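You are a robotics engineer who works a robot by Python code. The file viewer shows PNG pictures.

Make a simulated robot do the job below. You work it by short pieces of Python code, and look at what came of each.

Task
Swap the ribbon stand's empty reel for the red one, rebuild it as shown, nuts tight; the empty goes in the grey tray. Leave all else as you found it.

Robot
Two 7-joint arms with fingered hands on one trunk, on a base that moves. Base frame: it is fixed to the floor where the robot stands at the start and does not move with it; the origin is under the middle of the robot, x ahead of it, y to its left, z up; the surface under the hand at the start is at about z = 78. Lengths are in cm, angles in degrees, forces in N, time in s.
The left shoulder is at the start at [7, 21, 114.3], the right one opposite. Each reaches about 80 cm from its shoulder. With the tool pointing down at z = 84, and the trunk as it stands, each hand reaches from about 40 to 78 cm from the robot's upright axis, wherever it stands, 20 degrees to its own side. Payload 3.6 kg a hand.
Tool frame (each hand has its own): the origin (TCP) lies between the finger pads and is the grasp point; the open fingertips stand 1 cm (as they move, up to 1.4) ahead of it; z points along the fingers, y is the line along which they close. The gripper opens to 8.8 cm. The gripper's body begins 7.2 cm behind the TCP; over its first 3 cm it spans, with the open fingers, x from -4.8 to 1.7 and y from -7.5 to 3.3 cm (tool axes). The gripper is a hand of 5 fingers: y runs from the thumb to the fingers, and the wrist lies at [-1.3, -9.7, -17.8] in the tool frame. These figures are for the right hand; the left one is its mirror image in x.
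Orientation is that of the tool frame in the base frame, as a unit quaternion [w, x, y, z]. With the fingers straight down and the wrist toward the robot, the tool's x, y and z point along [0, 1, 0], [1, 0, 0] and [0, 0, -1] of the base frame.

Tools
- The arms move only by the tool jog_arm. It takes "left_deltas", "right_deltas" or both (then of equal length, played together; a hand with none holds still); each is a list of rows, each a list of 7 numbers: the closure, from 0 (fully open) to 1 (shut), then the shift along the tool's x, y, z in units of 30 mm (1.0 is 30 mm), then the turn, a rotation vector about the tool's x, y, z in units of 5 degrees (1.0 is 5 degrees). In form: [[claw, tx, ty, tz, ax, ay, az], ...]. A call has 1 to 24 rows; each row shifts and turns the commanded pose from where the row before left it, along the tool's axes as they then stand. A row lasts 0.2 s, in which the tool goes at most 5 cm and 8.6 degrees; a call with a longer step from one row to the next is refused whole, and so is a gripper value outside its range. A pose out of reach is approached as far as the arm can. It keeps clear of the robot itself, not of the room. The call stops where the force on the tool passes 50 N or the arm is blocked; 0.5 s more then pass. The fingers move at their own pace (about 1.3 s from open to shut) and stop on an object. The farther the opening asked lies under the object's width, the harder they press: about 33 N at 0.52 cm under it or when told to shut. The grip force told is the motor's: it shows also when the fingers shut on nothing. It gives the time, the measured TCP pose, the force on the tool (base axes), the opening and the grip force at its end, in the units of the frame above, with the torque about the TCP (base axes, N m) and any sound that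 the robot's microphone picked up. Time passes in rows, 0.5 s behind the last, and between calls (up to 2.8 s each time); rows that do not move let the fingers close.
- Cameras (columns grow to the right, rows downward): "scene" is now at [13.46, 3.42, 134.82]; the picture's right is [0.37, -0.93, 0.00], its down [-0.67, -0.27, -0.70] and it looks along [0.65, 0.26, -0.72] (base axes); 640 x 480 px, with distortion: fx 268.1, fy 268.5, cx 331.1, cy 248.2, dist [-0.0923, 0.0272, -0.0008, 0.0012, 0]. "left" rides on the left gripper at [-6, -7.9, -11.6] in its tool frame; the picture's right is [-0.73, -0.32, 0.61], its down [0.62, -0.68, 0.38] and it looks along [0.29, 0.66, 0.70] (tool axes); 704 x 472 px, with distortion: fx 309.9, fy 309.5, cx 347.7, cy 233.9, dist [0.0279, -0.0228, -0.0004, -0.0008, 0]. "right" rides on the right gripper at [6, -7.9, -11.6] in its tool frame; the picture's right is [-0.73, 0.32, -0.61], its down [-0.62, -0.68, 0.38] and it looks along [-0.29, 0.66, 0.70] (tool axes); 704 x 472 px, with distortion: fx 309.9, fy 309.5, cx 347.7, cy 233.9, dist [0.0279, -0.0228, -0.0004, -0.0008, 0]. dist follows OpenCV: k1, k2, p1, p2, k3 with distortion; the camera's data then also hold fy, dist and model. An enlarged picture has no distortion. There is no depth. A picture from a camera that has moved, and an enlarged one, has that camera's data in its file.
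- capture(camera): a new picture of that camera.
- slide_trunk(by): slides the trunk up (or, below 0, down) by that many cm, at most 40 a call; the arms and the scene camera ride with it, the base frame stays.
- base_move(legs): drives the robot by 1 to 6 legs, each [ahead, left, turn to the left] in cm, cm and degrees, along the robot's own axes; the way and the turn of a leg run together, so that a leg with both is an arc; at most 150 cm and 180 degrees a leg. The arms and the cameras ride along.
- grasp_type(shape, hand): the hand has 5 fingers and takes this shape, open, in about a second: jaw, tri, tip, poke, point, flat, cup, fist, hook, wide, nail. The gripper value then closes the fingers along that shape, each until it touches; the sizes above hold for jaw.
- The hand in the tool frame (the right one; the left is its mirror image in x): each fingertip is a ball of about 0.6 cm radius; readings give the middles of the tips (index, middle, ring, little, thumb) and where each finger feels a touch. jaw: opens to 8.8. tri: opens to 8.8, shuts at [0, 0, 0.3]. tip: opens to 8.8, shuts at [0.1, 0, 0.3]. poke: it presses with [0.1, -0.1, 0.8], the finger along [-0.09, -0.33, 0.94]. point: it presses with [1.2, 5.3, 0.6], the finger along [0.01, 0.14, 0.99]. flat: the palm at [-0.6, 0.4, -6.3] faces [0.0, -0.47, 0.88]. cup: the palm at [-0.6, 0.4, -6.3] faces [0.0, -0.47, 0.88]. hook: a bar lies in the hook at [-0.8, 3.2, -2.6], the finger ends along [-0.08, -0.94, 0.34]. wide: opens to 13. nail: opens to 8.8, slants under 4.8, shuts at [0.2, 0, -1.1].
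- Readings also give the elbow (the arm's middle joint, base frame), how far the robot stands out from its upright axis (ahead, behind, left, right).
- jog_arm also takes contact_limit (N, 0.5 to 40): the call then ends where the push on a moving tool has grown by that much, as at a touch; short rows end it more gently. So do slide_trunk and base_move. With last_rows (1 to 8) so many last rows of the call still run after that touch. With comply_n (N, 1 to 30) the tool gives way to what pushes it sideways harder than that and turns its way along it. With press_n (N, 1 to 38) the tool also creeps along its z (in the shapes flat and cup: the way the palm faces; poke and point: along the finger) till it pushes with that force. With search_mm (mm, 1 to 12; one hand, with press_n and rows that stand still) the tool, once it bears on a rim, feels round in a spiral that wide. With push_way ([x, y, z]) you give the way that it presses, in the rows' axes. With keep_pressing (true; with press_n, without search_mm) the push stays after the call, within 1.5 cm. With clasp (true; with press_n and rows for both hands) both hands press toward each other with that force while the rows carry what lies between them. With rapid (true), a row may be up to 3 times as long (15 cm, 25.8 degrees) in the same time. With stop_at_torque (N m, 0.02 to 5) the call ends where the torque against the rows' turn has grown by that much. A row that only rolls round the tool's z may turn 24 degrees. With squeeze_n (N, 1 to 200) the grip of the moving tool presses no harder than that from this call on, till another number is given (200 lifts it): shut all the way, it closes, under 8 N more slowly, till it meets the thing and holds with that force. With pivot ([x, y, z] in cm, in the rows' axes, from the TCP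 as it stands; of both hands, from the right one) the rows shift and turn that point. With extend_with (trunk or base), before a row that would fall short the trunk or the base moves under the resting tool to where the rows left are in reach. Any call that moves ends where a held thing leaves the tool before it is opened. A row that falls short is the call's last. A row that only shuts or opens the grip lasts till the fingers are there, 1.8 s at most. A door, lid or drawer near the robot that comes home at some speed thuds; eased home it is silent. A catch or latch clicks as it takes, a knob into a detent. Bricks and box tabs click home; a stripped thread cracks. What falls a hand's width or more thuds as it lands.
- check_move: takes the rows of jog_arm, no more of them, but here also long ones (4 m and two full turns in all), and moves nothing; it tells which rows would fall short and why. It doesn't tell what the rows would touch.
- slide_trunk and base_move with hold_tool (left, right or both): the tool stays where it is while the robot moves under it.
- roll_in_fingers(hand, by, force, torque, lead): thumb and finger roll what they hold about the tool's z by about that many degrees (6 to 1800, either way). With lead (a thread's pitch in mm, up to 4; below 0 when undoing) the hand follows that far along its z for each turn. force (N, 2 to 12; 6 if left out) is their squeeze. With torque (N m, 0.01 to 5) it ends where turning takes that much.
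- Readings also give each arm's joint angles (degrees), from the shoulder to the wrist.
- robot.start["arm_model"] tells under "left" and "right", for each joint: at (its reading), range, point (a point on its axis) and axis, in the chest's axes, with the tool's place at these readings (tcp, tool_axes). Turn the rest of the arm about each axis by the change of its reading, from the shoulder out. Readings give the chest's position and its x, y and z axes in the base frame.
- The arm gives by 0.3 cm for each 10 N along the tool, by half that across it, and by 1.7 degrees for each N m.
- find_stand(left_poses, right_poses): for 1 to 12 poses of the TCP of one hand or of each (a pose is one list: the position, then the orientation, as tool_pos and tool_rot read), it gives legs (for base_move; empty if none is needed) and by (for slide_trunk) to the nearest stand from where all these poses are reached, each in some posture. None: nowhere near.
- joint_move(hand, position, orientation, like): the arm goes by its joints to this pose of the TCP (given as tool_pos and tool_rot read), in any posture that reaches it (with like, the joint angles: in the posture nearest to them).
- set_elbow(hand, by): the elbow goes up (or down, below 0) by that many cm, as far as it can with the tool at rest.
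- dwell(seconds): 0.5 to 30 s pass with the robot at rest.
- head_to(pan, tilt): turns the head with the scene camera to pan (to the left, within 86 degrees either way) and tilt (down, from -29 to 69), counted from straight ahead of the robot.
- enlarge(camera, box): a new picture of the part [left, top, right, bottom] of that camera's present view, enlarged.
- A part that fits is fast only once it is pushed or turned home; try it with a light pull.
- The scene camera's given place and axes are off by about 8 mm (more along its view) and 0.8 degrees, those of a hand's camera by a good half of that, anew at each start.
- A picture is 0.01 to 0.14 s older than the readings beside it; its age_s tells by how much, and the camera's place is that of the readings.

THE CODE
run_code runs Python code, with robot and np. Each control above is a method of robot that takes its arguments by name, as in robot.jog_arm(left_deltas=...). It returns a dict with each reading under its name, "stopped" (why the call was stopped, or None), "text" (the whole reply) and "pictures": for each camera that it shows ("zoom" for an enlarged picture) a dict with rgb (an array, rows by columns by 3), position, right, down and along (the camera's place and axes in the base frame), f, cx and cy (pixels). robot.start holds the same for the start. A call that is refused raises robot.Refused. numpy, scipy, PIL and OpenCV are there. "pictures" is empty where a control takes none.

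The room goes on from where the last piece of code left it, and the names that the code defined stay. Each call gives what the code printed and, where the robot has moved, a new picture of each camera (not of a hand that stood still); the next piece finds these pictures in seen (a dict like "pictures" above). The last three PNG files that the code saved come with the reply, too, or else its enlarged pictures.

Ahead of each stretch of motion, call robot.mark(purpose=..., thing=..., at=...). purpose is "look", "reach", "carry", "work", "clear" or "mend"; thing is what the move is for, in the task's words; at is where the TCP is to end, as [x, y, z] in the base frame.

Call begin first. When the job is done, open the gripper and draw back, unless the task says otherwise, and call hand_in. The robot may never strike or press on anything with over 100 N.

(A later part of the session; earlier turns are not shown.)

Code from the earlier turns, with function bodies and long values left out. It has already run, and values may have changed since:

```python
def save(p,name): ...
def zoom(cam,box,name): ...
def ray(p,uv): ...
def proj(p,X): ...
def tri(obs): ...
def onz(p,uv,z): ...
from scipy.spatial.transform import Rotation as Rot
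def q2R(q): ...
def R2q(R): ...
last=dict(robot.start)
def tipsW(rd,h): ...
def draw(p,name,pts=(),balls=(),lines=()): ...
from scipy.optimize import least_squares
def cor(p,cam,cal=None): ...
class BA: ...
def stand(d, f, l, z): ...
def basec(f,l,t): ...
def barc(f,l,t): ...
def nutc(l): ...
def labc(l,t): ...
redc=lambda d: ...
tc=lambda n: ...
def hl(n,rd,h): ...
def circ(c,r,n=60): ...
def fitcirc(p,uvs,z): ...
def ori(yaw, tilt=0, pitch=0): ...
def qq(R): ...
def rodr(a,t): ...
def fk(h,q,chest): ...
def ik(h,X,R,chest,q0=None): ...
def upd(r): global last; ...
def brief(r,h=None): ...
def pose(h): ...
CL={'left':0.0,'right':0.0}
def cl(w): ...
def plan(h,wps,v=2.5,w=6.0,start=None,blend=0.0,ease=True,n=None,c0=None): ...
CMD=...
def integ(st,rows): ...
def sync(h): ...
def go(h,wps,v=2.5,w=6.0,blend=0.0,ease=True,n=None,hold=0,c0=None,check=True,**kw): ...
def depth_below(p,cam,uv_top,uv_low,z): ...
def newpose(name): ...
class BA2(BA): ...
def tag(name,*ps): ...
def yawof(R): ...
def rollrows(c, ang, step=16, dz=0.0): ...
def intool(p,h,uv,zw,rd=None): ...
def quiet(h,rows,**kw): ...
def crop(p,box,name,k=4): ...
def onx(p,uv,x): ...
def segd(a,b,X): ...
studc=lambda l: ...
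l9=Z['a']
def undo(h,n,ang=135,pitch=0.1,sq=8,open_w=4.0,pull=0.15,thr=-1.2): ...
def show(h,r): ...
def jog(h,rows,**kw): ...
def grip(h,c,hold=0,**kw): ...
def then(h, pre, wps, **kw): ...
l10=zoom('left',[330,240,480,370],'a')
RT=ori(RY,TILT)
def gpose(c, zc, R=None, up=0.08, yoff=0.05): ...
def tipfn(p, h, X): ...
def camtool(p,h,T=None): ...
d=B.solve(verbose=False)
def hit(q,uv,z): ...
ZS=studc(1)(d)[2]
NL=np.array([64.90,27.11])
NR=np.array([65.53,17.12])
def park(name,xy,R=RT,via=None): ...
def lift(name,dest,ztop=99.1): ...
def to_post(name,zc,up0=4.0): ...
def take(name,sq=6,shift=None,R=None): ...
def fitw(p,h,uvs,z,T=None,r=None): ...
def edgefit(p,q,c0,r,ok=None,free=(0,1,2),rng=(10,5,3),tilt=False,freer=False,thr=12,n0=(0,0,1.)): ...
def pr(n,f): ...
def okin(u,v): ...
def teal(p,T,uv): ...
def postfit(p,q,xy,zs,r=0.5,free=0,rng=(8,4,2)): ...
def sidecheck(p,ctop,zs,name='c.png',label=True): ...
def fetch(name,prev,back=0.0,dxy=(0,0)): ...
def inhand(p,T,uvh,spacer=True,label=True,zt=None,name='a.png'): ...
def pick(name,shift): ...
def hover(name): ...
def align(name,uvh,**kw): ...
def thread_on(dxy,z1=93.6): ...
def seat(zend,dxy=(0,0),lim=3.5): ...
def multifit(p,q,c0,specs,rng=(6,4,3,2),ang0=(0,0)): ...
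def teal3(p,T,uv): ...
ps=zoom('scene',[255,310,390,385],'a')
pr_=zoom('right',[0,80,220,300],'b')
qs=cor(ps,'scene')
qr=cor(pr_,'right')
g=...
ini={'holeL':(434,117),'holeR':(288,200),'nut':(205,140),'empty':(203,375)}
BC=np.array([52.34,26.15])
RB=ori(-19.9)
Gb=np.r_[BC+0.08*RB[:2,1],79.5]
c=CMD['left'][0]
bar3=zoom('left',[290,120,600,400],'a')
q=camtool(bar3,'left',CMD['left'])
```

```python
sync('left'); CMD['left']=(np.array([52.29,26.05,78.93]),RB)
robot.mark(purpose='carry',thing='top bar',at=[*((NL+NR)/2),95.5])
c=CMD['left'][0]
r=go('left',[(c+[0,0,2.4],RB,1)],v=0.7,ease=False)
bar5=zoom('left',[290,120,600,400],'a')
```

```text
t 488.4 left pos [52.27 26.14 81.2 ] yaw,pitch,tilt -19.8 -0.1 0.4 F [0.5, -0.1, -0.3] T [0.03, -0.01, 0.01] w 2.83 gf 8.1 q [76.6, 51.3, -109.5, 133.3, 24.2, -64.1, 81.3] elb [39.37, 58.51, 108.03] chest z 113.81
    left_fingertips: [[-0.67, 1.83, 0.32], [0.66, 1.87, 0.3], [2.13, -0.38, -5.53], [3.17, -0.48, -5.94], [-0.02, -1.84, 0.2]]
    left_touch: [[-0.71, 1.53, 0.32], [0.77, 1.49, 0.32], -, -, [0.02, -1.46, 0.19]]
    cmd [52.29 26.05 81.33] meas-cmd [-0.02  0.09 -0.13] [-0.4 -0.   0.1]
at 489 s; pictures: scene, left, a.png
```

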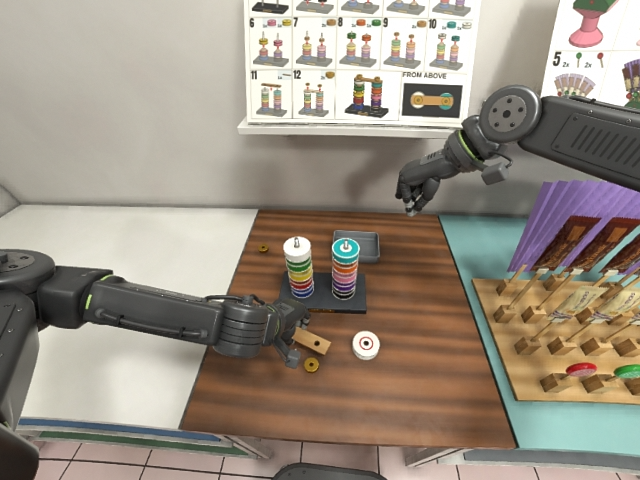

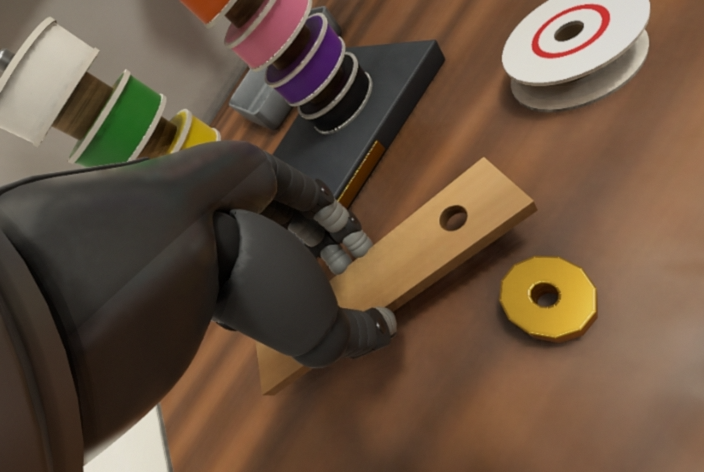

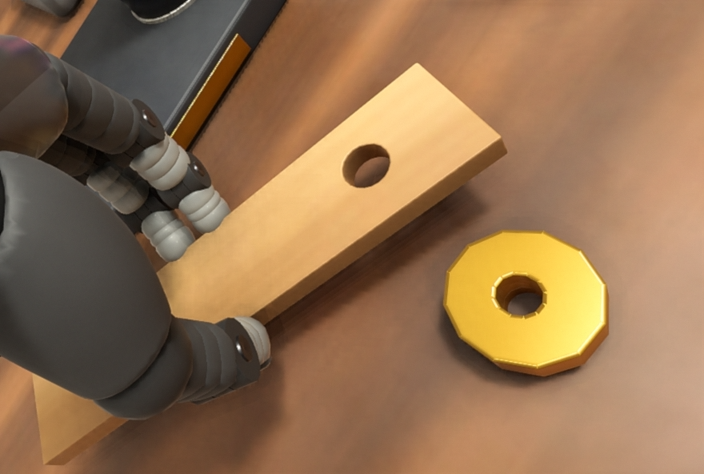

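```python
BARC=np.array([65.18,22.12]); RBar=ori(3.6)
r=go('left',[([52.8,26,95],RB,1),([56,25,99.5],ori(-13),1),([*BARC,99.3],RBar,1),([*BARC,98.2],RBar,1)],v=[2.4,2.2,1.8,0.6],blend=1.0)
bar6=zoom('left',[290,120,600,400],'a'); bs=zoom('scene',[275,215,375,270],'b'); br=zoom('right',[250,60,380,230],'c')
```

```text
t 494.6 left pos [65.18 22.23 98.06] yaw,pitch,tilt 3.6 -0.2 0.1 F [0.3, -1.7, 0.2] T [-0.01, 0.0, -0.03] w 2.82 gf 8.2 q [112.8, 30.6, -112.7, 111.7, 65.5, -69.8, 91.4] elb [44.98, 49.19, 123.34] chest z 113.91
    left_fingertips: [[-0.77, 1.88, 0.32], [0.87, 1.9, 0.29], [2.13, -0.38, -5.53], [3.17, -0.48, -5.94], [-0.12, -1.85, 0.24]]
    left_touch: [[-0.83, 1.44, 0.31], [0.83, 1.56, 0.34], -, -, [0.02, -1.57, 0.2]]
    cmd [65.18 22.12 98.2 ] meas-cmd [ 0.    0.11 -0.14] [-0.1 -0.2 -0. ]
at 496 s; pictures: scene, left, a.png, b.png, c.png
```

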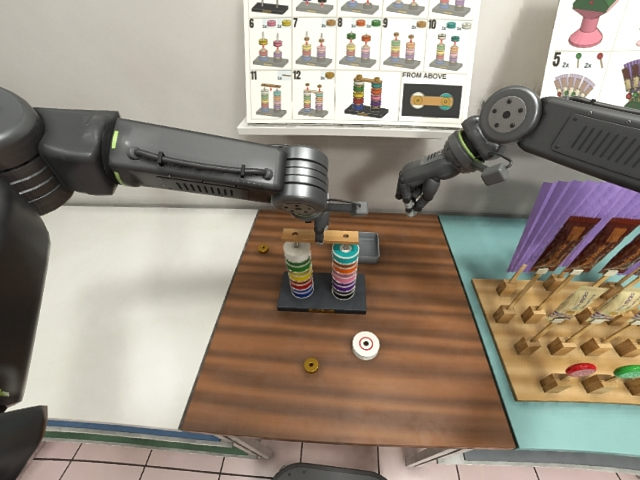

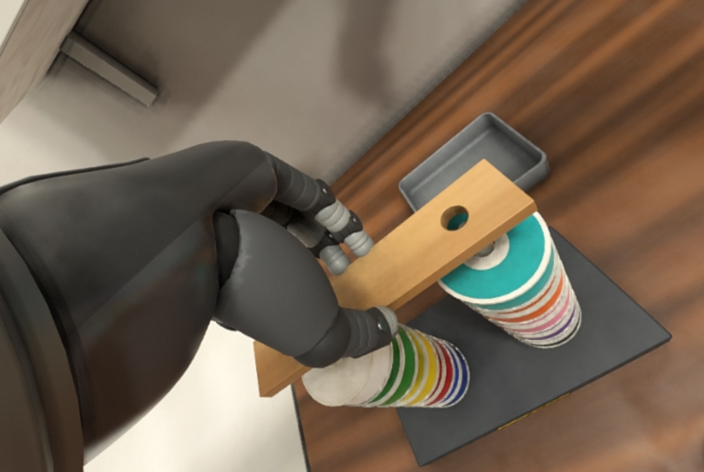

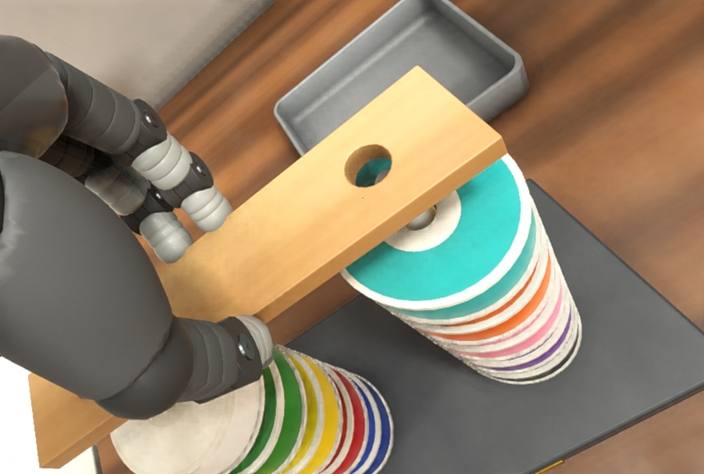

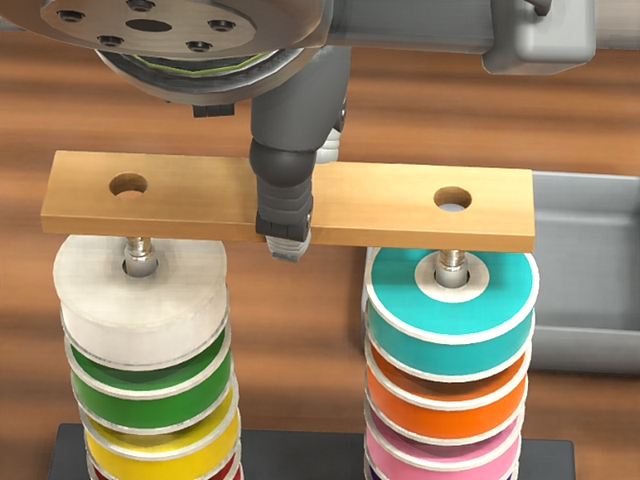

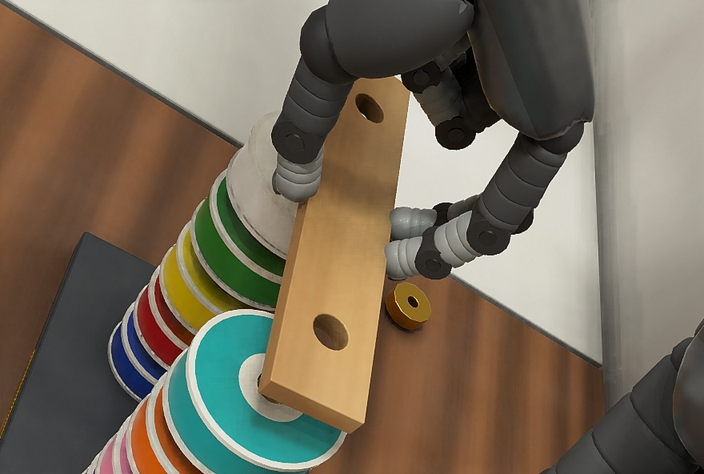

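```python
qs=cor(bs,'scene'); qr=cor(br,'right')
H={}
for k,a,b in [('L',(128,184),(370,108)),('R',(452,198),(330,332))]:
    H[k],e=tri([(qs,a),(qr,b)]); print(k,H[k],e)
ts=edgefit(bs,qs,hit(qs,(452,277),94.6),1.2,free=(0,1),ok=lambda u,v:v>258,rng=(4,2))['c']
tr=edgefit(br,qr,[65.5,17.15,94.6],2.6,free=(0,1),ok=lambda u,v:u<265 or v>440,rng=(6,4,2))['c']
print('teal scene',ts,'right',tr,tri([(qs,proj(qs,ts)[0]),(qr,proj(qr,tr)[0])]))
print('posts in scene',hit(qs,(140,257),95.15),hit(qs,(452,269),95.15))
q=camtool(bar6,'left',CMD['left'])
hl_=edgefit(bar6,q,hit(q,(368,166),98.0),0.575,rng=(4,2))['c']; tl=edgefit(bar6,q,[65.5,17.15,94.6],2.6,ok=lambda u,v:v>262-(u-340)*0.66+8,rng=(7,4,2))['c']; print('left cam: hole',hl_,'teal',tl)
```

```text
L [64.87 27.22 98.04] [0.05, 0.05]
R [65.59 17.27 97.75] [0.03, 0.03]
teal scene [65.334 17.142 94.6  ] right [65.511 17.053 94.6  ] (array([65.55, 17.16, 94.42]), [0.03, 0.03])
posts in scene [64.55091952 27.04228677 95.15      ] [65.06230738 17.12688127 95.15      ]
left cam: hole [65.397 17.207 98.002] teal [65.481 17.069 94.517]
at 496 s; pictures: none, as the robot has not moved
```

```python
c=CMD['left'][0]+[0.0,-0.13,0]
r=go('left',[(c+[0,0,-0.25],None,1),([c[0],c[1],95.15],None,1)],v=0.2,ease=False,contact_limit=3)
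zoom('left',[290,120,600,400],'a'); zoom('scene',[275,222,375,272],'b')
```

```text
t 501.5 left pos [65.31 22.04 95.58] yaw,pitch,tilt 3.6 -0.2 0.1 F [0.1, -0.6, 0.2] T [0.03, 0.02, 0.03] w 2.19 gf 7.8 q [110.8, 29.6, -114.8, 111.5, 62.3, -68.3, 93.9] elb [45.83, 48.79, 122.56] chest z 113.58
    left_fingertips: [[-0.71, 1.62, 0.28], [0.77, 1.71, 0.34], [2.06, -0.34, -5.55], [3.17, -0.48, -5.94], [-0.12, -1.58, 0.17]]
    left_touch: [[-0.77, 1.56, 0.33], [0.54, 1.58, 0.58], -, -, [-0.1, -1.57, 0.21]]
   STOPPED: stopped in row 16 (left hand): the force on the tool changed by as much as was asked; the commanded pose now l
    cmd [65.18 21.99 95.58] meas-cmd [ 0.13  0.05 -0.  ] [-0.1 -0.2 -0. ]
at 502 s; pictures: scene, left, a.png, b.png
```

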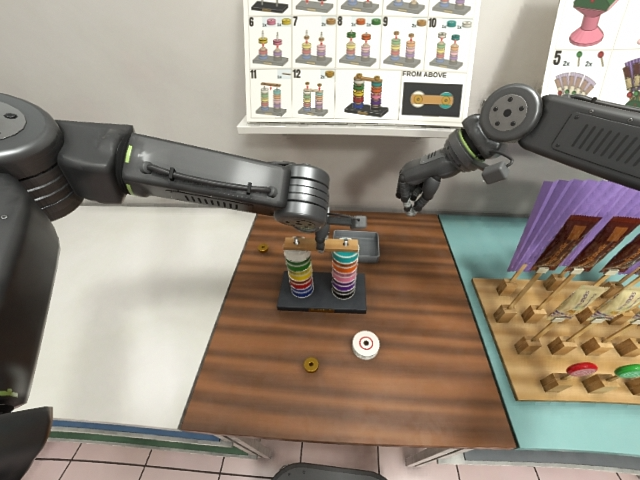

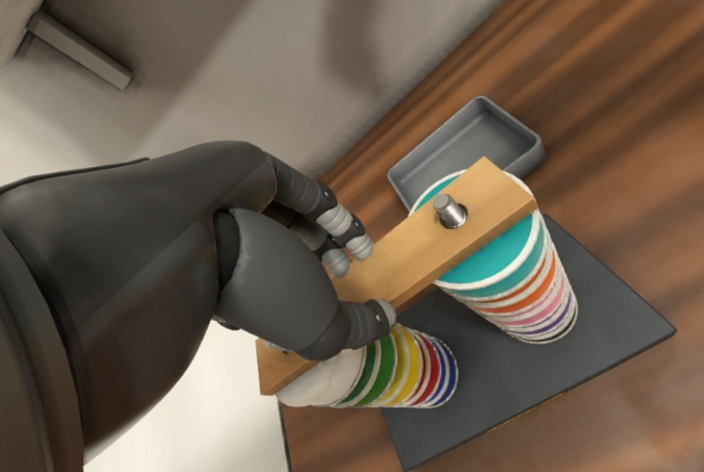

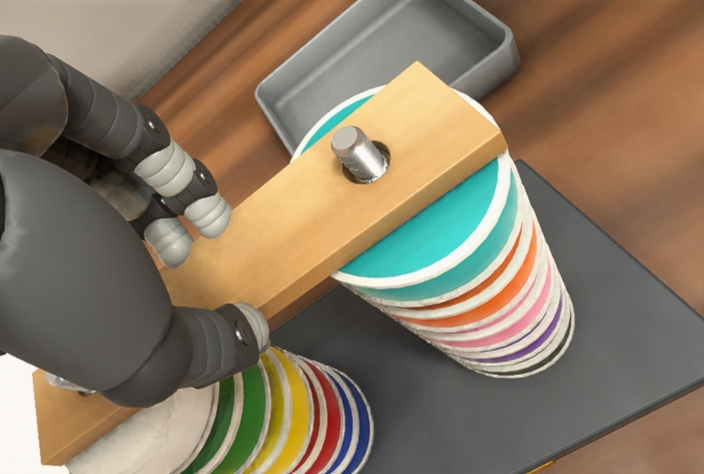

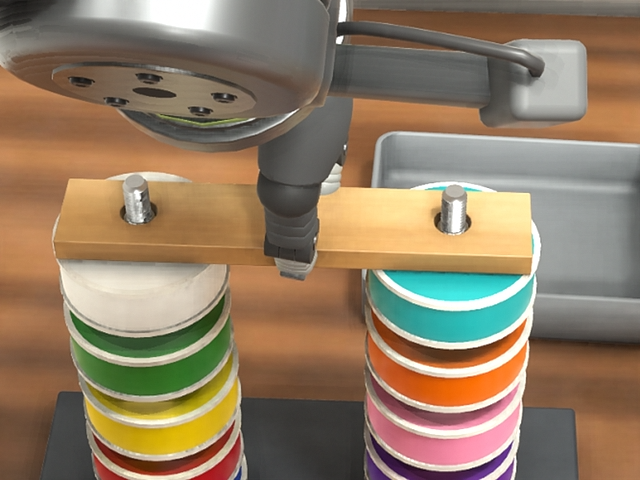

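```python
c=CMD['left'][0]
robot.mark(purpose='clear',thing='top bar',at=list(c+[0.5,1.5,5]))
r=then('left',cl(4.4),[(c+[0,0,3],RBar,cl(5)),(c+[0.8,2,5.2],ori(1),cl(6))],v=[1.2,1.6],ease=False)
bs=zoom('scene',[275,222,375,272],'b'); br=zoom('right',[250,60,380,230],'c')
qs=cor(bs,'scene'); draw(qs,'b.png',pts=[barc(f,l,1)(d) for f in(-1,1) for l in(-1,1)]+[studc(1)(d),studc(-1)(d)])
qr=cor(br,'right'); draw(qr,'c.png',pts=[barc(f,l,1)(d) for f in(-1,1) for l in(-1,1)]+[studc(1)(d),studc(-1)(d)])
```

```text
t 505.0 left pos [ 66.01  24.07 100.81] yaw,pitch,tilt 1.0 -0.2 0.2 F [0.0, 0.3, 0.0] T [0.01, 0.0, 0.02] w 5.89 gf 0.0 q [115.3, 34.6, -111.3, 110.6, 69.4, -68.5, 82.8] elb [43.55, 51.27, 124.11] chest z 113.59
    left_fingertips: [[-0.83, 3.64, 0.35], [0.74, 3.63, 0.35], [2.09, -0.52, -4.7], [3.05, -0.72, -5.15], [-0.03, -3.68, 0.25]]
    cmd [ 65.98  23.99 100.78] meas-cmd [0.03 0.08 0.03] [-0.2 -0.2 -0. ]
at 506 s; pictures: scene, left, b.png, c.png
```

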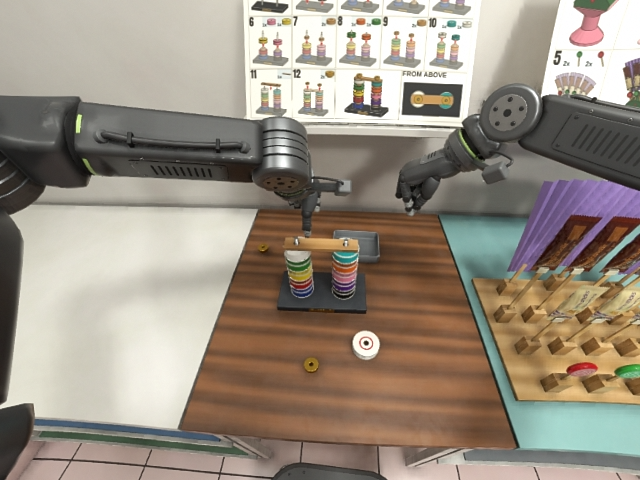

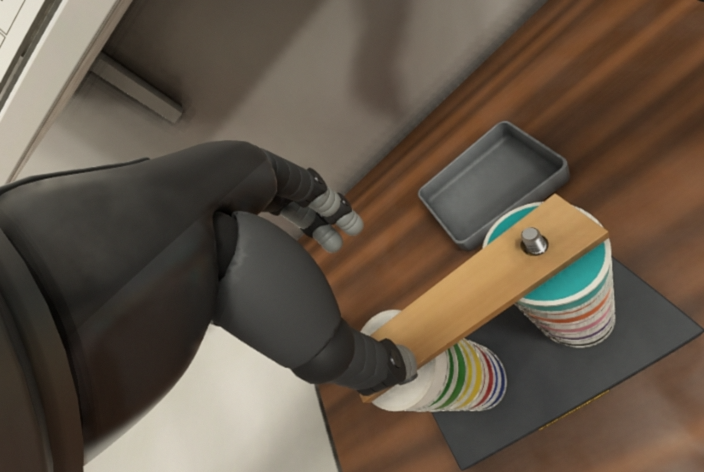

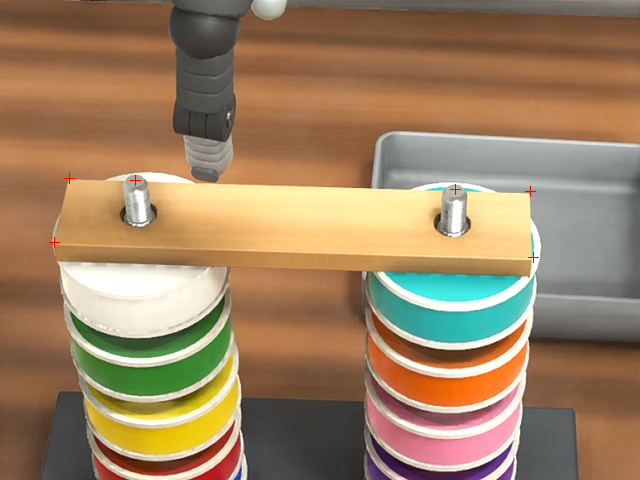

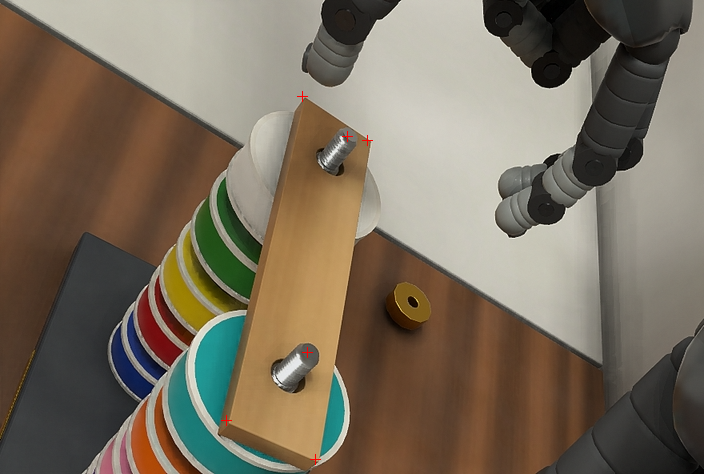

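```python
q=cor(l10,'left'); print(hit(q,(336,231),79.5), hit(qr,(413,302),79.5))
N1=np.array([78.1,40.98]); RN=ori(-25)
robot.mark(purpose='reach',thing='left nut',at=[*N1,79.3])
show('left',robot.grasp_type(shape='tip',hand='left')); CL['left']=0
r=go('left',[([72,35,100.5],ori(-14),cl(6.5)),([77.5,40.5,91],RN,cl(5)),([*N1,83],RN,cl(4.4)),([*N1,80.6],RN,cl(4.4))],v=[2.6,2.6,2.4,1.0],blend=1.0)
p=zoom('left',[305,235,435,335],'a')
```

```text
[78.03949565 41.01366047 79.5       ] [78.10217483 41.0044587  79.5       ]
t 506.6 left pos [ 66.    24.05 100.8 ] yaw,pitch,tilt 1.0 -0.2 0.2 F [-0.9, -1.0, -0.3] T [-0.01, 0.0, -0.04] w 8.42 gf 0.0 q [115.3, 34.6, -111.3, 110.7, 69.4, -68.5, 82.8] elb [43.55, 51.27, 124.11] chest z 113.59
    left_fingertips: [[-0.03, 4.72, 0.2], [0.76, -0.35, -3.74], [2.09, -0.52, -4.7], [3.05, -0.72, -5.15], [-0.03, -5.1, 0.15]]
t 510.6 left pos [78.37 41.1  80.39] yaw,pitch,tilt -24.9 -0.1 0.2 F [-0.5, 0.5, -0.4] T [0.03, -0.02, 0.02] w 4.31 gf 0.1 q [81.6, 40.4, -107.2, 62.7, 98.2, -29.6, -5.0] elb [43.73, 53.71, 109.43] chest z 114.13
    left_fingertips: [[-0.01, 2.78, 0.27], [0.69, -0.25, -4.03], [2.12, -0.62, -4.62], [3.05, -0.72, -5.15], [-0.01, -2.93, 0.27]]
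    cmd [78.1  40.98 80.6 ] meas-cmd [ 0.27  0.12 -0.21] [-0.3 -0.   0.1]
at 511 s; pictures: scene, left, a.png
```

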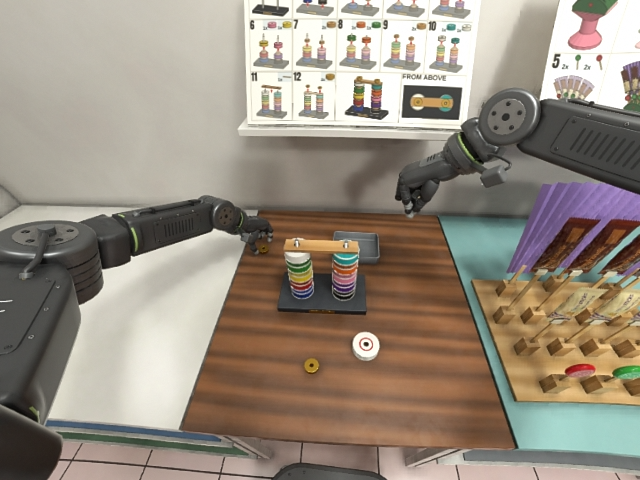

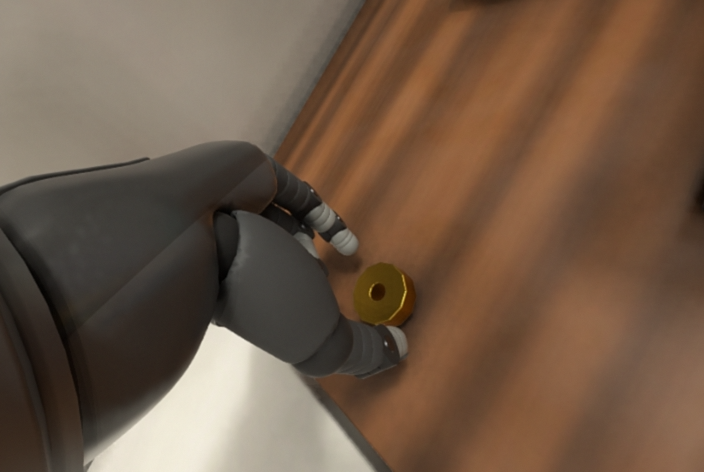

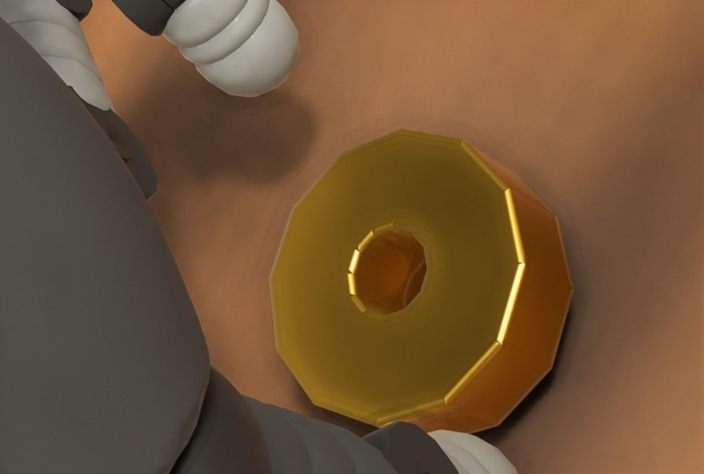

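```python
def nutpts(x,R,dz):
    a=np.radians(x[5]+30*np.arange(12)); return x[:3]+Rot.from_rotvec(np.radians([x[3],x[4],0])).apply(np.stack([R*np.cos(a),R*np.sin(a),dz+0*a],1))
def nutfit(p,q,uv0,z0,tops,bots=(),tilt=True):
    """tops: picked corners of the head's upper edge; bots: of its lower edge; uv0: middle of the hole's rim"""
    best=None
    for a0 in (0,10,20):
        x0=np.r_[hit(q,uv0,z0),0,0,a0]
        def f(x):
            r=[proj(q,x[:3])[0]-uv0]
            for L,dz in((tops,-0.05),(bots,-0.95)):
                U=proj(q,nutpts(x,1.5,dz))
                for u in L: r.append(U[np.argmin(np.linalg.norm(U-u,axis=1))]-u)
            r.append(x[3:5]*(0.05 if tilt else 20)); return np.concatenate(r)
        o=least_squares(f,x0,loss='soft_l1',f_scale=2)
        if best is None or o.cost<best.cost: best=o
    x=best.x; n=Rot.from_rotvec(np.radians([x[3],x[4],0])).apply([0,0,1.])
    print('nut top',x[:3].round(2),'tilt',x[3:5].round(1),'foot',(x[:3]-1.5*n).round(2),'rms px',np.sqrt(np.mean(best.fun**2)).round(1)); return x,n
q=camtool(p,'left',CMD['left'])
x,n=nutfit(p,q,np.array([388,270.]),79.5,[(403,129),(465,140),(510,188),(524,263),(501,344),(445,404),(376,425),(313,404),(274,350),(270,277),(292,208),(341,154)],[(559,218),(573,289),(553,366),(500,425)],tilt=False)
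print('tool',RN.T@(x[:3]-CMD['left'][0]))
# the same on the stud, before undoing
T9=(np.array([64.95,27.11,96.65]),ori(-100)); q9=camtool(l9,'left',T9)
x9,_=nutfit(l9,q9,np.array([379.5,224.]),96.83,[(419,91),(472,117),(501,177),(496,251),(457,321),(397,364),(335,365),(276,201)],[(550,205),(548,278),(511,346),(452,385)],tilt=False)
print('tool',T9[1].T@(x9[:3]-T9[0]))
```

```text
nut top [77.76 40.97 79.68] tilt [0. 0.] foot [77.76 40.97 78.18] rms px 1.9
tool [-0.14890428 -0.30506572  0.9167592 ]
nut top [64.86 27.21 96.89] tilt [0. 0.] foot [64.86 27.21 95.39] rms px 2.1
tool [-0.10641554 -0.08442495 -0.24192605]
at 511 s; pictures: none, as the robot has not moved
```

```python
G=CMD['left'][0]+RN@np.array([-0.09,-0.22,1.14])
r=go('left',[(G,RN,cl(3.7))],v=0.4,ease=False)
r=jog('left',[[cl(3.2),0,0,0,0,0,0],[cl(2.8),0,0,0,0,0,0],[1,0,0,0,0,0,0],[1,0,0,0,0,0,0]],squeeze_n=10)
p=zoom('left',[305,235,435,335],'a')
```

```text
t 514.0 left pos [78.04 41.01 79.34] yaw,pitch,tilt -24.9 -0.1 0.2 F [-0.2, -0.3, -0.6] T [0.01, 0.04, -0.01] w 3.65 gf 0.0 q [81.0, 39.9, -109.1, 62.1, 99.5, -27.5, -5.6] elb [43.79, 53.44, 109.65] chest z 114.31
    left_fingertips: [[-0.04, 2.38, 0.4], [0.67, -0.28, -3.97], [2.12, -0.62, -4.62], [3.05, -0.72, -5.15], [-0.06, -2.48, 0.25]]
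    cmd [77.86 40.99 79.46] meas-cmd [ 0.18  0.02 -0.12] [-0.3 -0.   0.1]
t 515.7 left pos [78.04 40.98 79.32] yaw,pitch,tilt -24.9 -0.1 0.2 F [0.2, 0.3, 0.0] T [0.01, 0.02, 0.01] w 2.31 gf 9.7 q [81.0, 39.8, -109.1, 62.1, 99.5, -27.5, -5.5] elb [43.79, 53.44, 109.65] chest z 114.31
    left_mean force: [0.12, -0.2, 0.07]
    left_fingertips: [[-0.05, 1.73, 0.26], [0.75, -0.27, -4.41], [2.04, -0.63, -4.97], [3.03, -0.71, -5.44], [-0.02, -1.82, 0.31]]
    left_touch: [[-0.03, 1.46, 0.27], -, -, -, [-0.01, -1.36, 0.25]]
    cmd [77.86 40.99 79.46] meas-cmd [ 0.18 -0.01 -0.14] [-0.3 -0.   0.1]
at 516 s; pictures: scene, left, a.png
```

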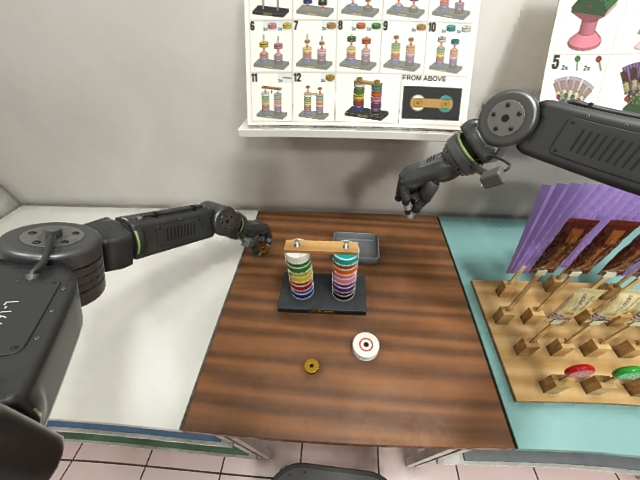

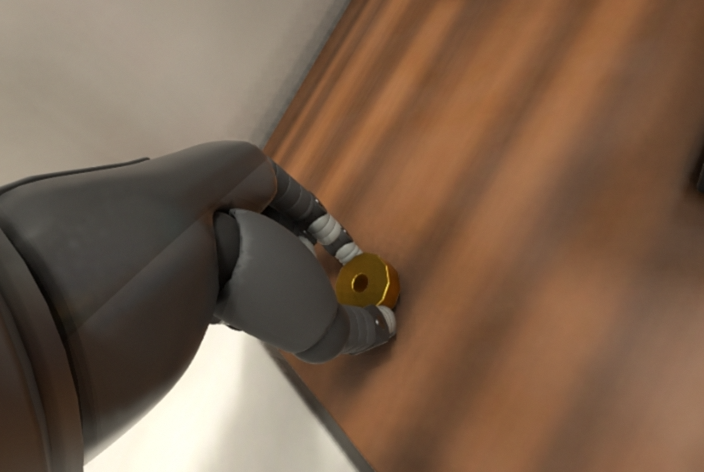

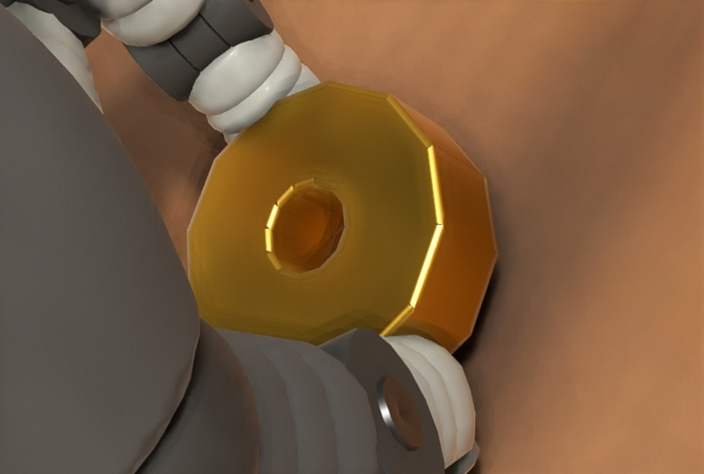

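```python
CMD['left']=(CMD['left'][0]+[0.08,0,-0.13],CMD['left'][1]); c=CMD['left'][0]
NL=np.array([64.90,27.11])
robot.mark(purpose='carry',thing='left nut',at=[*NL,97.2])
r=go('left',[(c+[0,0,4],RN,1),([76,39.5,95],ori(-18),1),([69,32,101.3],ori(10),1),([*NL,100.8],ori(33),1),([*NL,99.6],ori(33),1)],v=[1.8,2.5,2.5,2,0.7],w=7,blend=1.0)
pn=zoom('left',[310,240,450,345],'a'); ps=zoom('scene',[265,212,335,262],'b'); pr_=zoom('right',[280,60,360,130],'c')
```

```text
t 520.6 left pos [64.76 27.2  99.63] yaw,pitch,tilt 32.9 0.0 0.2 F [-0.1, -1.3, -0.9] T [-0.01, 0.0, -0.02] w 2.16 gf 10.1 q [126.2, 24.4, -127.2, 110.1, 79.1, -74.5, 115.4] elb [43.21, 46.57, 129.71] chest z 114.22
    left_fingertips: [[0.02, 1.7, 0.35], [0.76, -0.15, -4.9], [2.15, -0.34, -5.54], [3.07, -0.33, -5.95], [-0.02, -1.82, 0.31]]
    left_touch: [[0.02, 1.34, 0.28], -, -, -, [0.03, -1.41, 0.32]]
    cmd [64.9  27.11 99.6 ] meas-cmd [-0.14  0.09  0.03] [-0.2 -0.  -0.1]
at 522 s; pictures: scene, left, a.png, b.png, c.png
```

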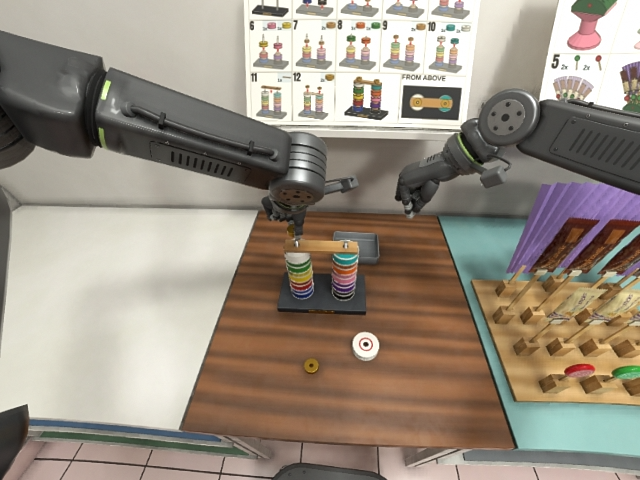

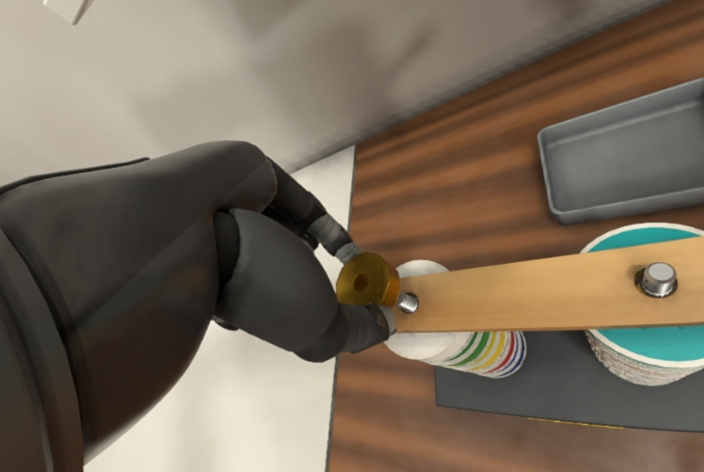

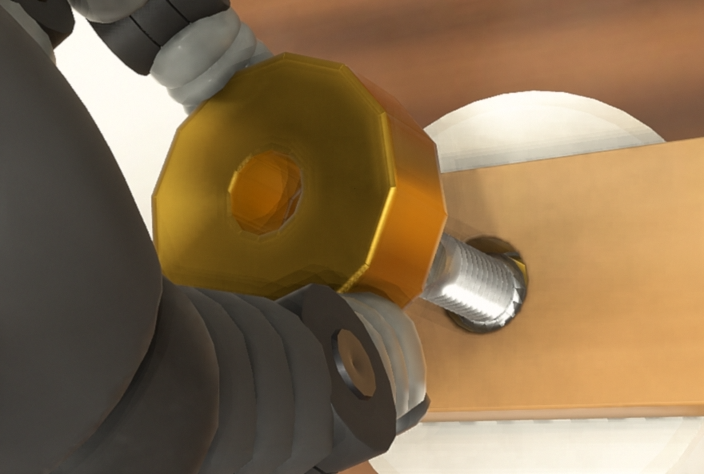

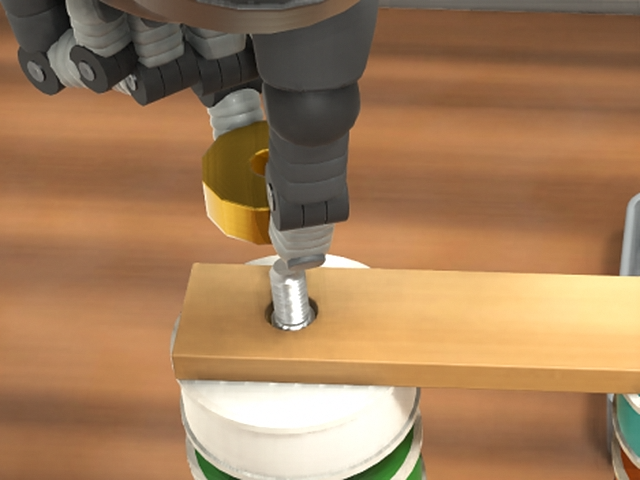

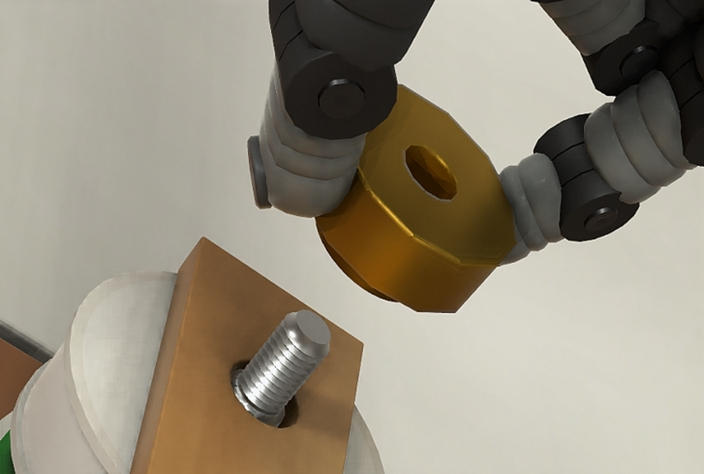

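```python
q=camtool(pn,'left',CMD['left'])
x,n=nutfit(pn,q,np.array([265.5,195.]),99.85,[(285,52),(344,64),(388,113),(394,187),(368,264),(152,200),(176,128)],[(436,142),(447,214),(421,290)])
qr=cor(pr_,'right'); S=hit(qr,(308,327),ZS); print('stud by right cam',S)
def solve_rel(qa,uva,Sa,qb,uvb,Sb):
    # offset of the nut's top from the stud's top; each camera is registered on the stud
    o=least_squares(lambda t:np.r_[(proj(qa,Sa+t)[0]-uva)/qa['f']*np.linalg.norm(Sa-qa['position']),(proj(qb,Sb+t)[0]-uvb)/qb['f']*np.linalg.norm(Sb-qb['position'])],[0,0,3.]); return o.x.round(2),o.fun.round(2)
hole=edgefit(pn,q,hit(q,(484,284),95.3),0.575,free=(0,1),ok=lambda u,v:u>470 or v>315,rng=(5,3,2)); pr('bar hole',hole)
xy,L,m=postfit(pn,q,hole['c'][:2],np.linspace(95.6,96.3,12),r=0.39,free=0,rng=(8,4,2)); print('stud axis',xy,m)
draw(q,'a.png',lines=L+[hole['pts'],np.vstack([nutpts(x,1.5,-0.05)]*2),np.vstack([nutpts(x,1.5,-0.95)]*2),circ([*xy,95.3],0.4),circ([*xy,95.15],0.5)])
Sl=np.r_[xy,ZS]
print('left only',(x[:3]-Sl).round(2),'two cameras',solve_rel(q,np.array([265.5,195.]),Sl,qr,np.array([431,172.]),S))
```

```text
nut top [64.84 26.95 99.89] tilt [-0.7  0.9] foot [64.82 26.94 98.39] rms px 1.6
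stud by right cam [64.81797603 27.07798891 96.68540574]
bar hole {'c': array([65.016, 26.96 , 95.3  ]), 'ang': array([0., 0.]), 'r': 0.575, 'n': 50, 'med': 0.56}
stud axis [64.928 26.96 ] 0.37
left only [-0.08 -0.01  3.21] two cameras (array([-0.04,  0.05,  3.1 ]), array([ 0.  , -0.04, -0.04, -0.02]))
at 522 s; pictures: a.png
```

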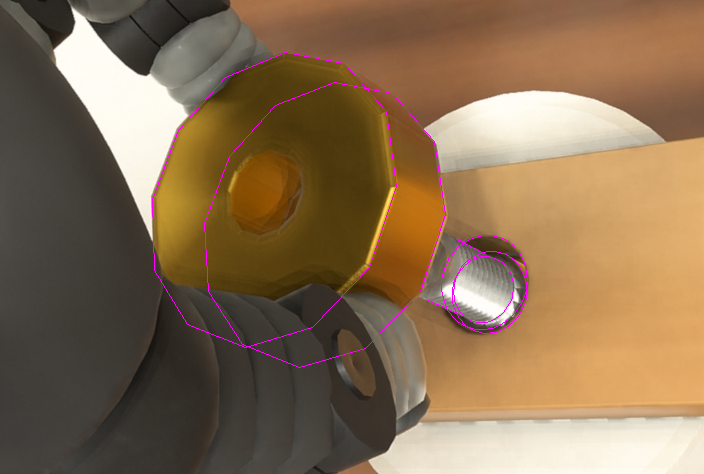

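```python
qs=cor(ps,'scene'); Ss=hit(qs,(292,315),95.3); print(Ss)
top=np.r_[Ss[:2],ZS+3.12]; U=proj(qs,nutpts(np.r_[top,x[3:]],1.5,-0.05)); print('predicted left edge',U[np.argmin(U[:,0])].round(0),'seen 202; px/cm',round(qs['f']/((top-qs['position'])@qs['along']),1))
c=CMD['left'][0]+[0.07,-0.03,0]
r=go('left',[(c+[0,0,-1.2],None,1),(c+[0,0,-2.85],None,1)],v=[0.4,0.14],ease=False,contact_limit=2.5)
pn2=zoom('left',[310,240,450,345],'a'); zoom('right',[280,60,360,130],'c')
```

```text
[64.70876519 27.09747546 95.3       ]
predicted left edge [203. 161.] seen 202; px/cm 47.3
t 527.4 left pos [64.81 27.09 97.05] yaw,pitch,tilt 32.9 0.1 0.1 F [-0.7, -0.3, 0.3] T [-0.01, 0.03, 0.04] w 2.21 gf 10.0 q [123.8, 23.3, -129.1, 110.2, 76.4, -72.7, 118.2] elb [43.9, 45.87, 128.96] chest z 114.18
    left_fingertips: [[0.02, 1.7, 0.35], [0.76, -0.15, -4.9], [2.08, -0.31, -5.5], [3.07, -0.33, -5.95], [-0.02, -1.81, 0.23]]
    left_touch: [[0.03, 1.38, 0.25], -, -, -, [0.17, -1.4, 0.17]]
   STOPPED: stopped in row 15 (left hand): the force on the tool changed by as much as was asked; the commanded pose now l
    cmd [64.97 27.08 97.05] meas-cmd [-0.16  0.01  0.  ] [-0.1  0.1 -0.1]
at 528 s; pictures: scene, left, a.png, c.png
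```

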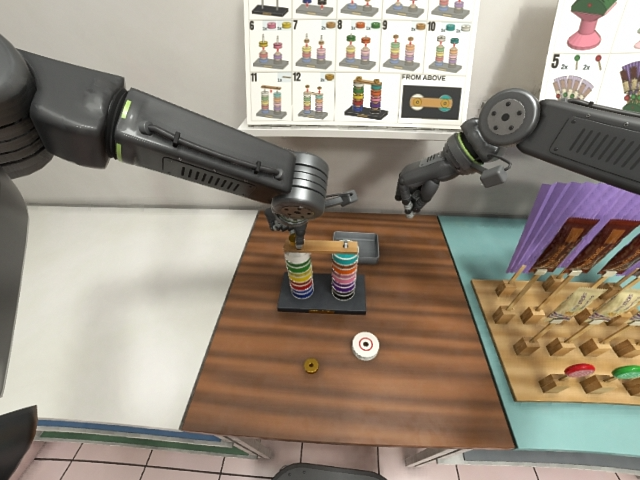

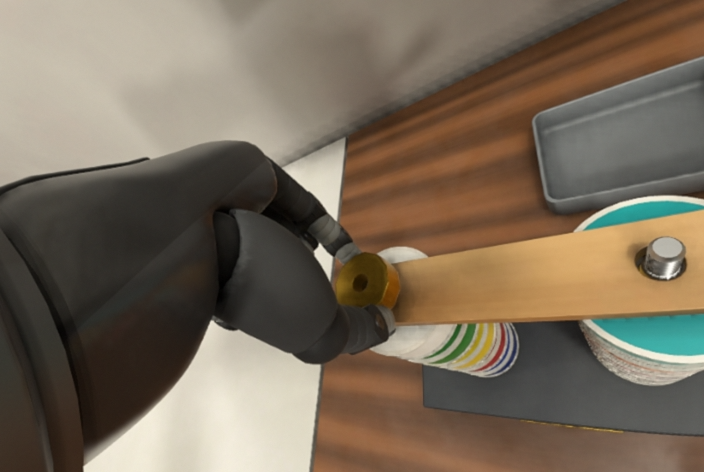

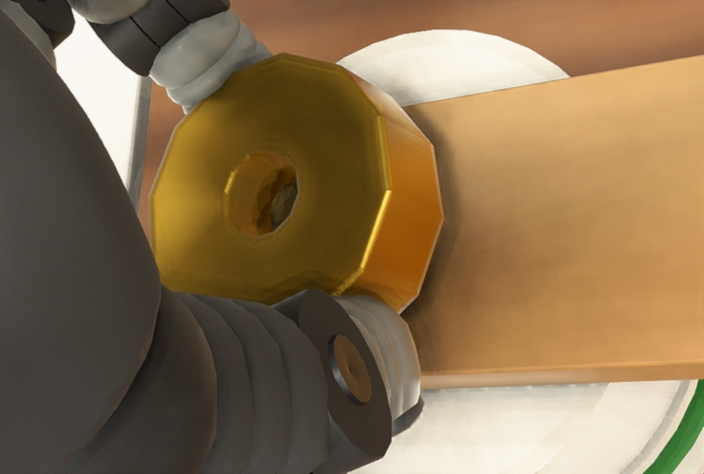

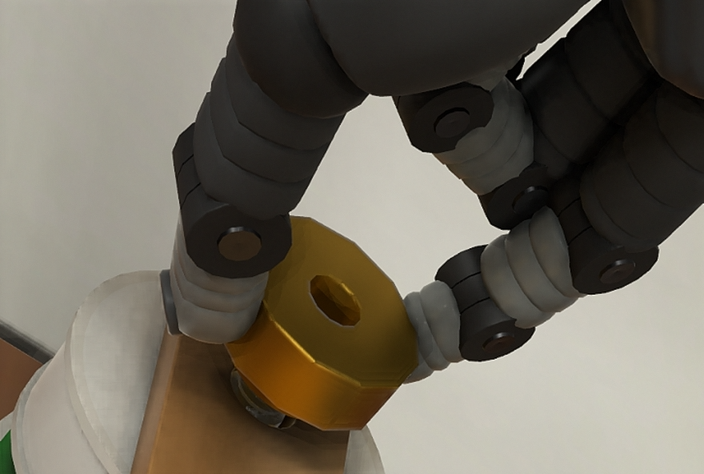

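```python
robot.mark(purpose='work',thing='left nut',at=[*NL,96.65])
TURN={'left':0,'right':0}
rows=[[1,0,0,0.05/3,0,0,0.6]]+[[1,0,0,0.004/3,0,0,1.6]]*17+[[1,0,0,0,0,0,0]]*2
r=quiet('left',rows,squeeze_n=10,stop_at_torque=0.15); TURN['left']+=139
def screw(h,n,ang=140,sq=8,open_w=4.0,lim=0.12):
    for i in range(n):
        co=cl(open_w)
        rows=[[co,0,0,0,0,0,0]]+rollrows(co,-ang,step=21)+[[1,0,0,0,0,0,0]]+rollrows(1,ang,step=16,dz=0.1*ang/360)
        r=quiet(h,rows,squeeze_n=sq); TURN[h]+=ang
        if r.get('stopped') or np.linalg.norm(pose(h)[0]-CMD[h][0])>0.5 or np.linalg.norm(last[h+'_wrist_force'])>7 or abs(last[h+'_ft_torque'][2])>lim: print('halt'); return 'halt'
pa=zoom('left',[310,240,450,345],'a')
```

```text
t 532.6 pos [64.85 27.19 96.91] e [-0.12  0.11 -0.02] yaw -106.1 F [0.19, -0.24, 1.13] T [-0.02, -0.04, 0.0] w 2.2  []
at 533 s; pictures: scene, left, a.png
```

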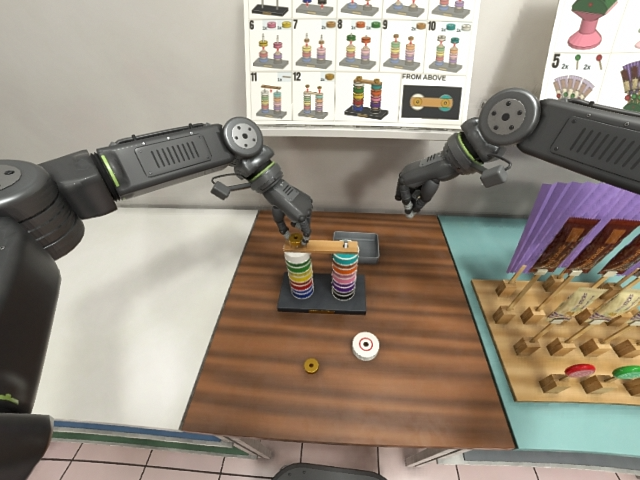

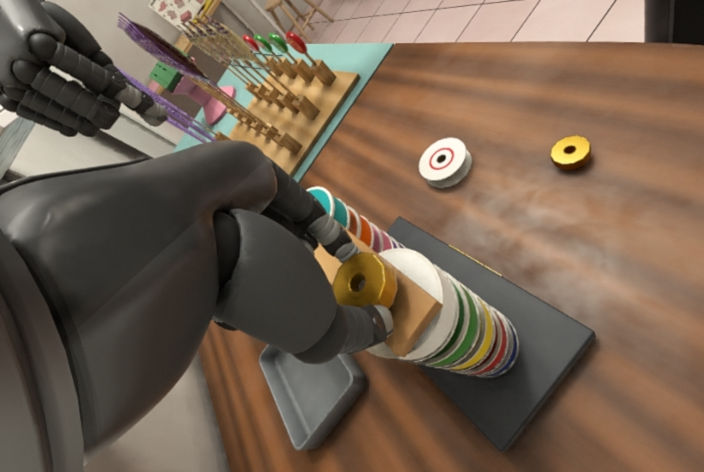

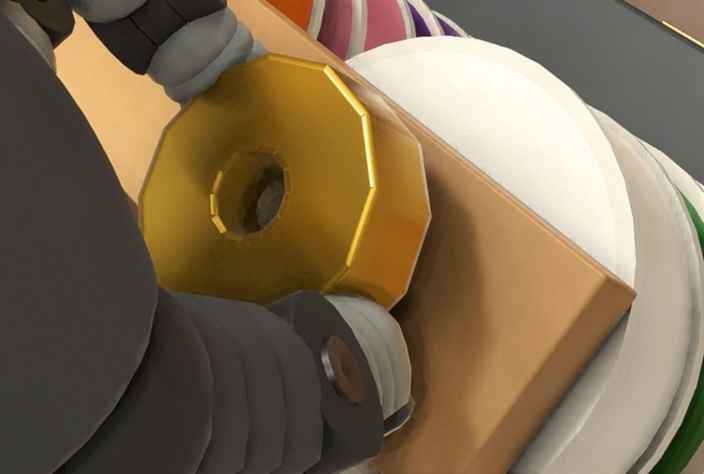

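```python
def screw(h,n,ang=140,sq=8,open_w=4.0,lim=0.12,follow=1.0,**kw):
    for i in range(n):
        co=cl(open_w)
        rows=[[co,0,0,0,0,0,0]]+rollrows(co,-ang,step=21)+[[1,0,0,0,0,0,0]]+rollrows(1,ang,step=16,dz=follow*0.1*ang/360)
        r=quiet(h,rows,squeeze_n=sq,**kw); TURN[h]+=ang
        if r.get('stopped') or np.linalg.norm(pose(h)[0]-CMD[h][0])>0.5 or np.linalg.norm(last[h+'_wrist_force'])>7 or abs(last[h+'_ft_torque'][2])>lim: print('halt'); return 'halt'
screw('left',4,follow=0.3)
pa=zoom('left',[310,240,450,345],'a')
```

```text
t 541.7 pos [64.89 27.11 96.77] e [-0.08  0.03 -0.15] yaw -106.1 F [-1.6, -3.6, 0.1] T [-0.03, 0.01, 0.01] w 2.31  []
t 548.5 pos [64.94 27.13 96.92] e [-0.03  0.05  0.01] yaw -106.0 F [-0.2, -2.5, 0.0] T [-0.01, -0.01, 0.09] w 2.28  []
t 555.2 pos [64.88 27.11 96.81] e [-0.09  0.03 -0.08] yaw -106.0 F [0.7, -0.4, -0.2] T [0.03, -0.01, 0.07] w 2.37  []
t 562.2 pos [64.78 27.1  96.85] e [-0.19  0.02 -0.03] yaw -106.0 F [0.3, -1.3, -0.5] T [-0.05, 0.02, 0.02] w 2.41  []
at 562 s; pictures: scene, a.png
```

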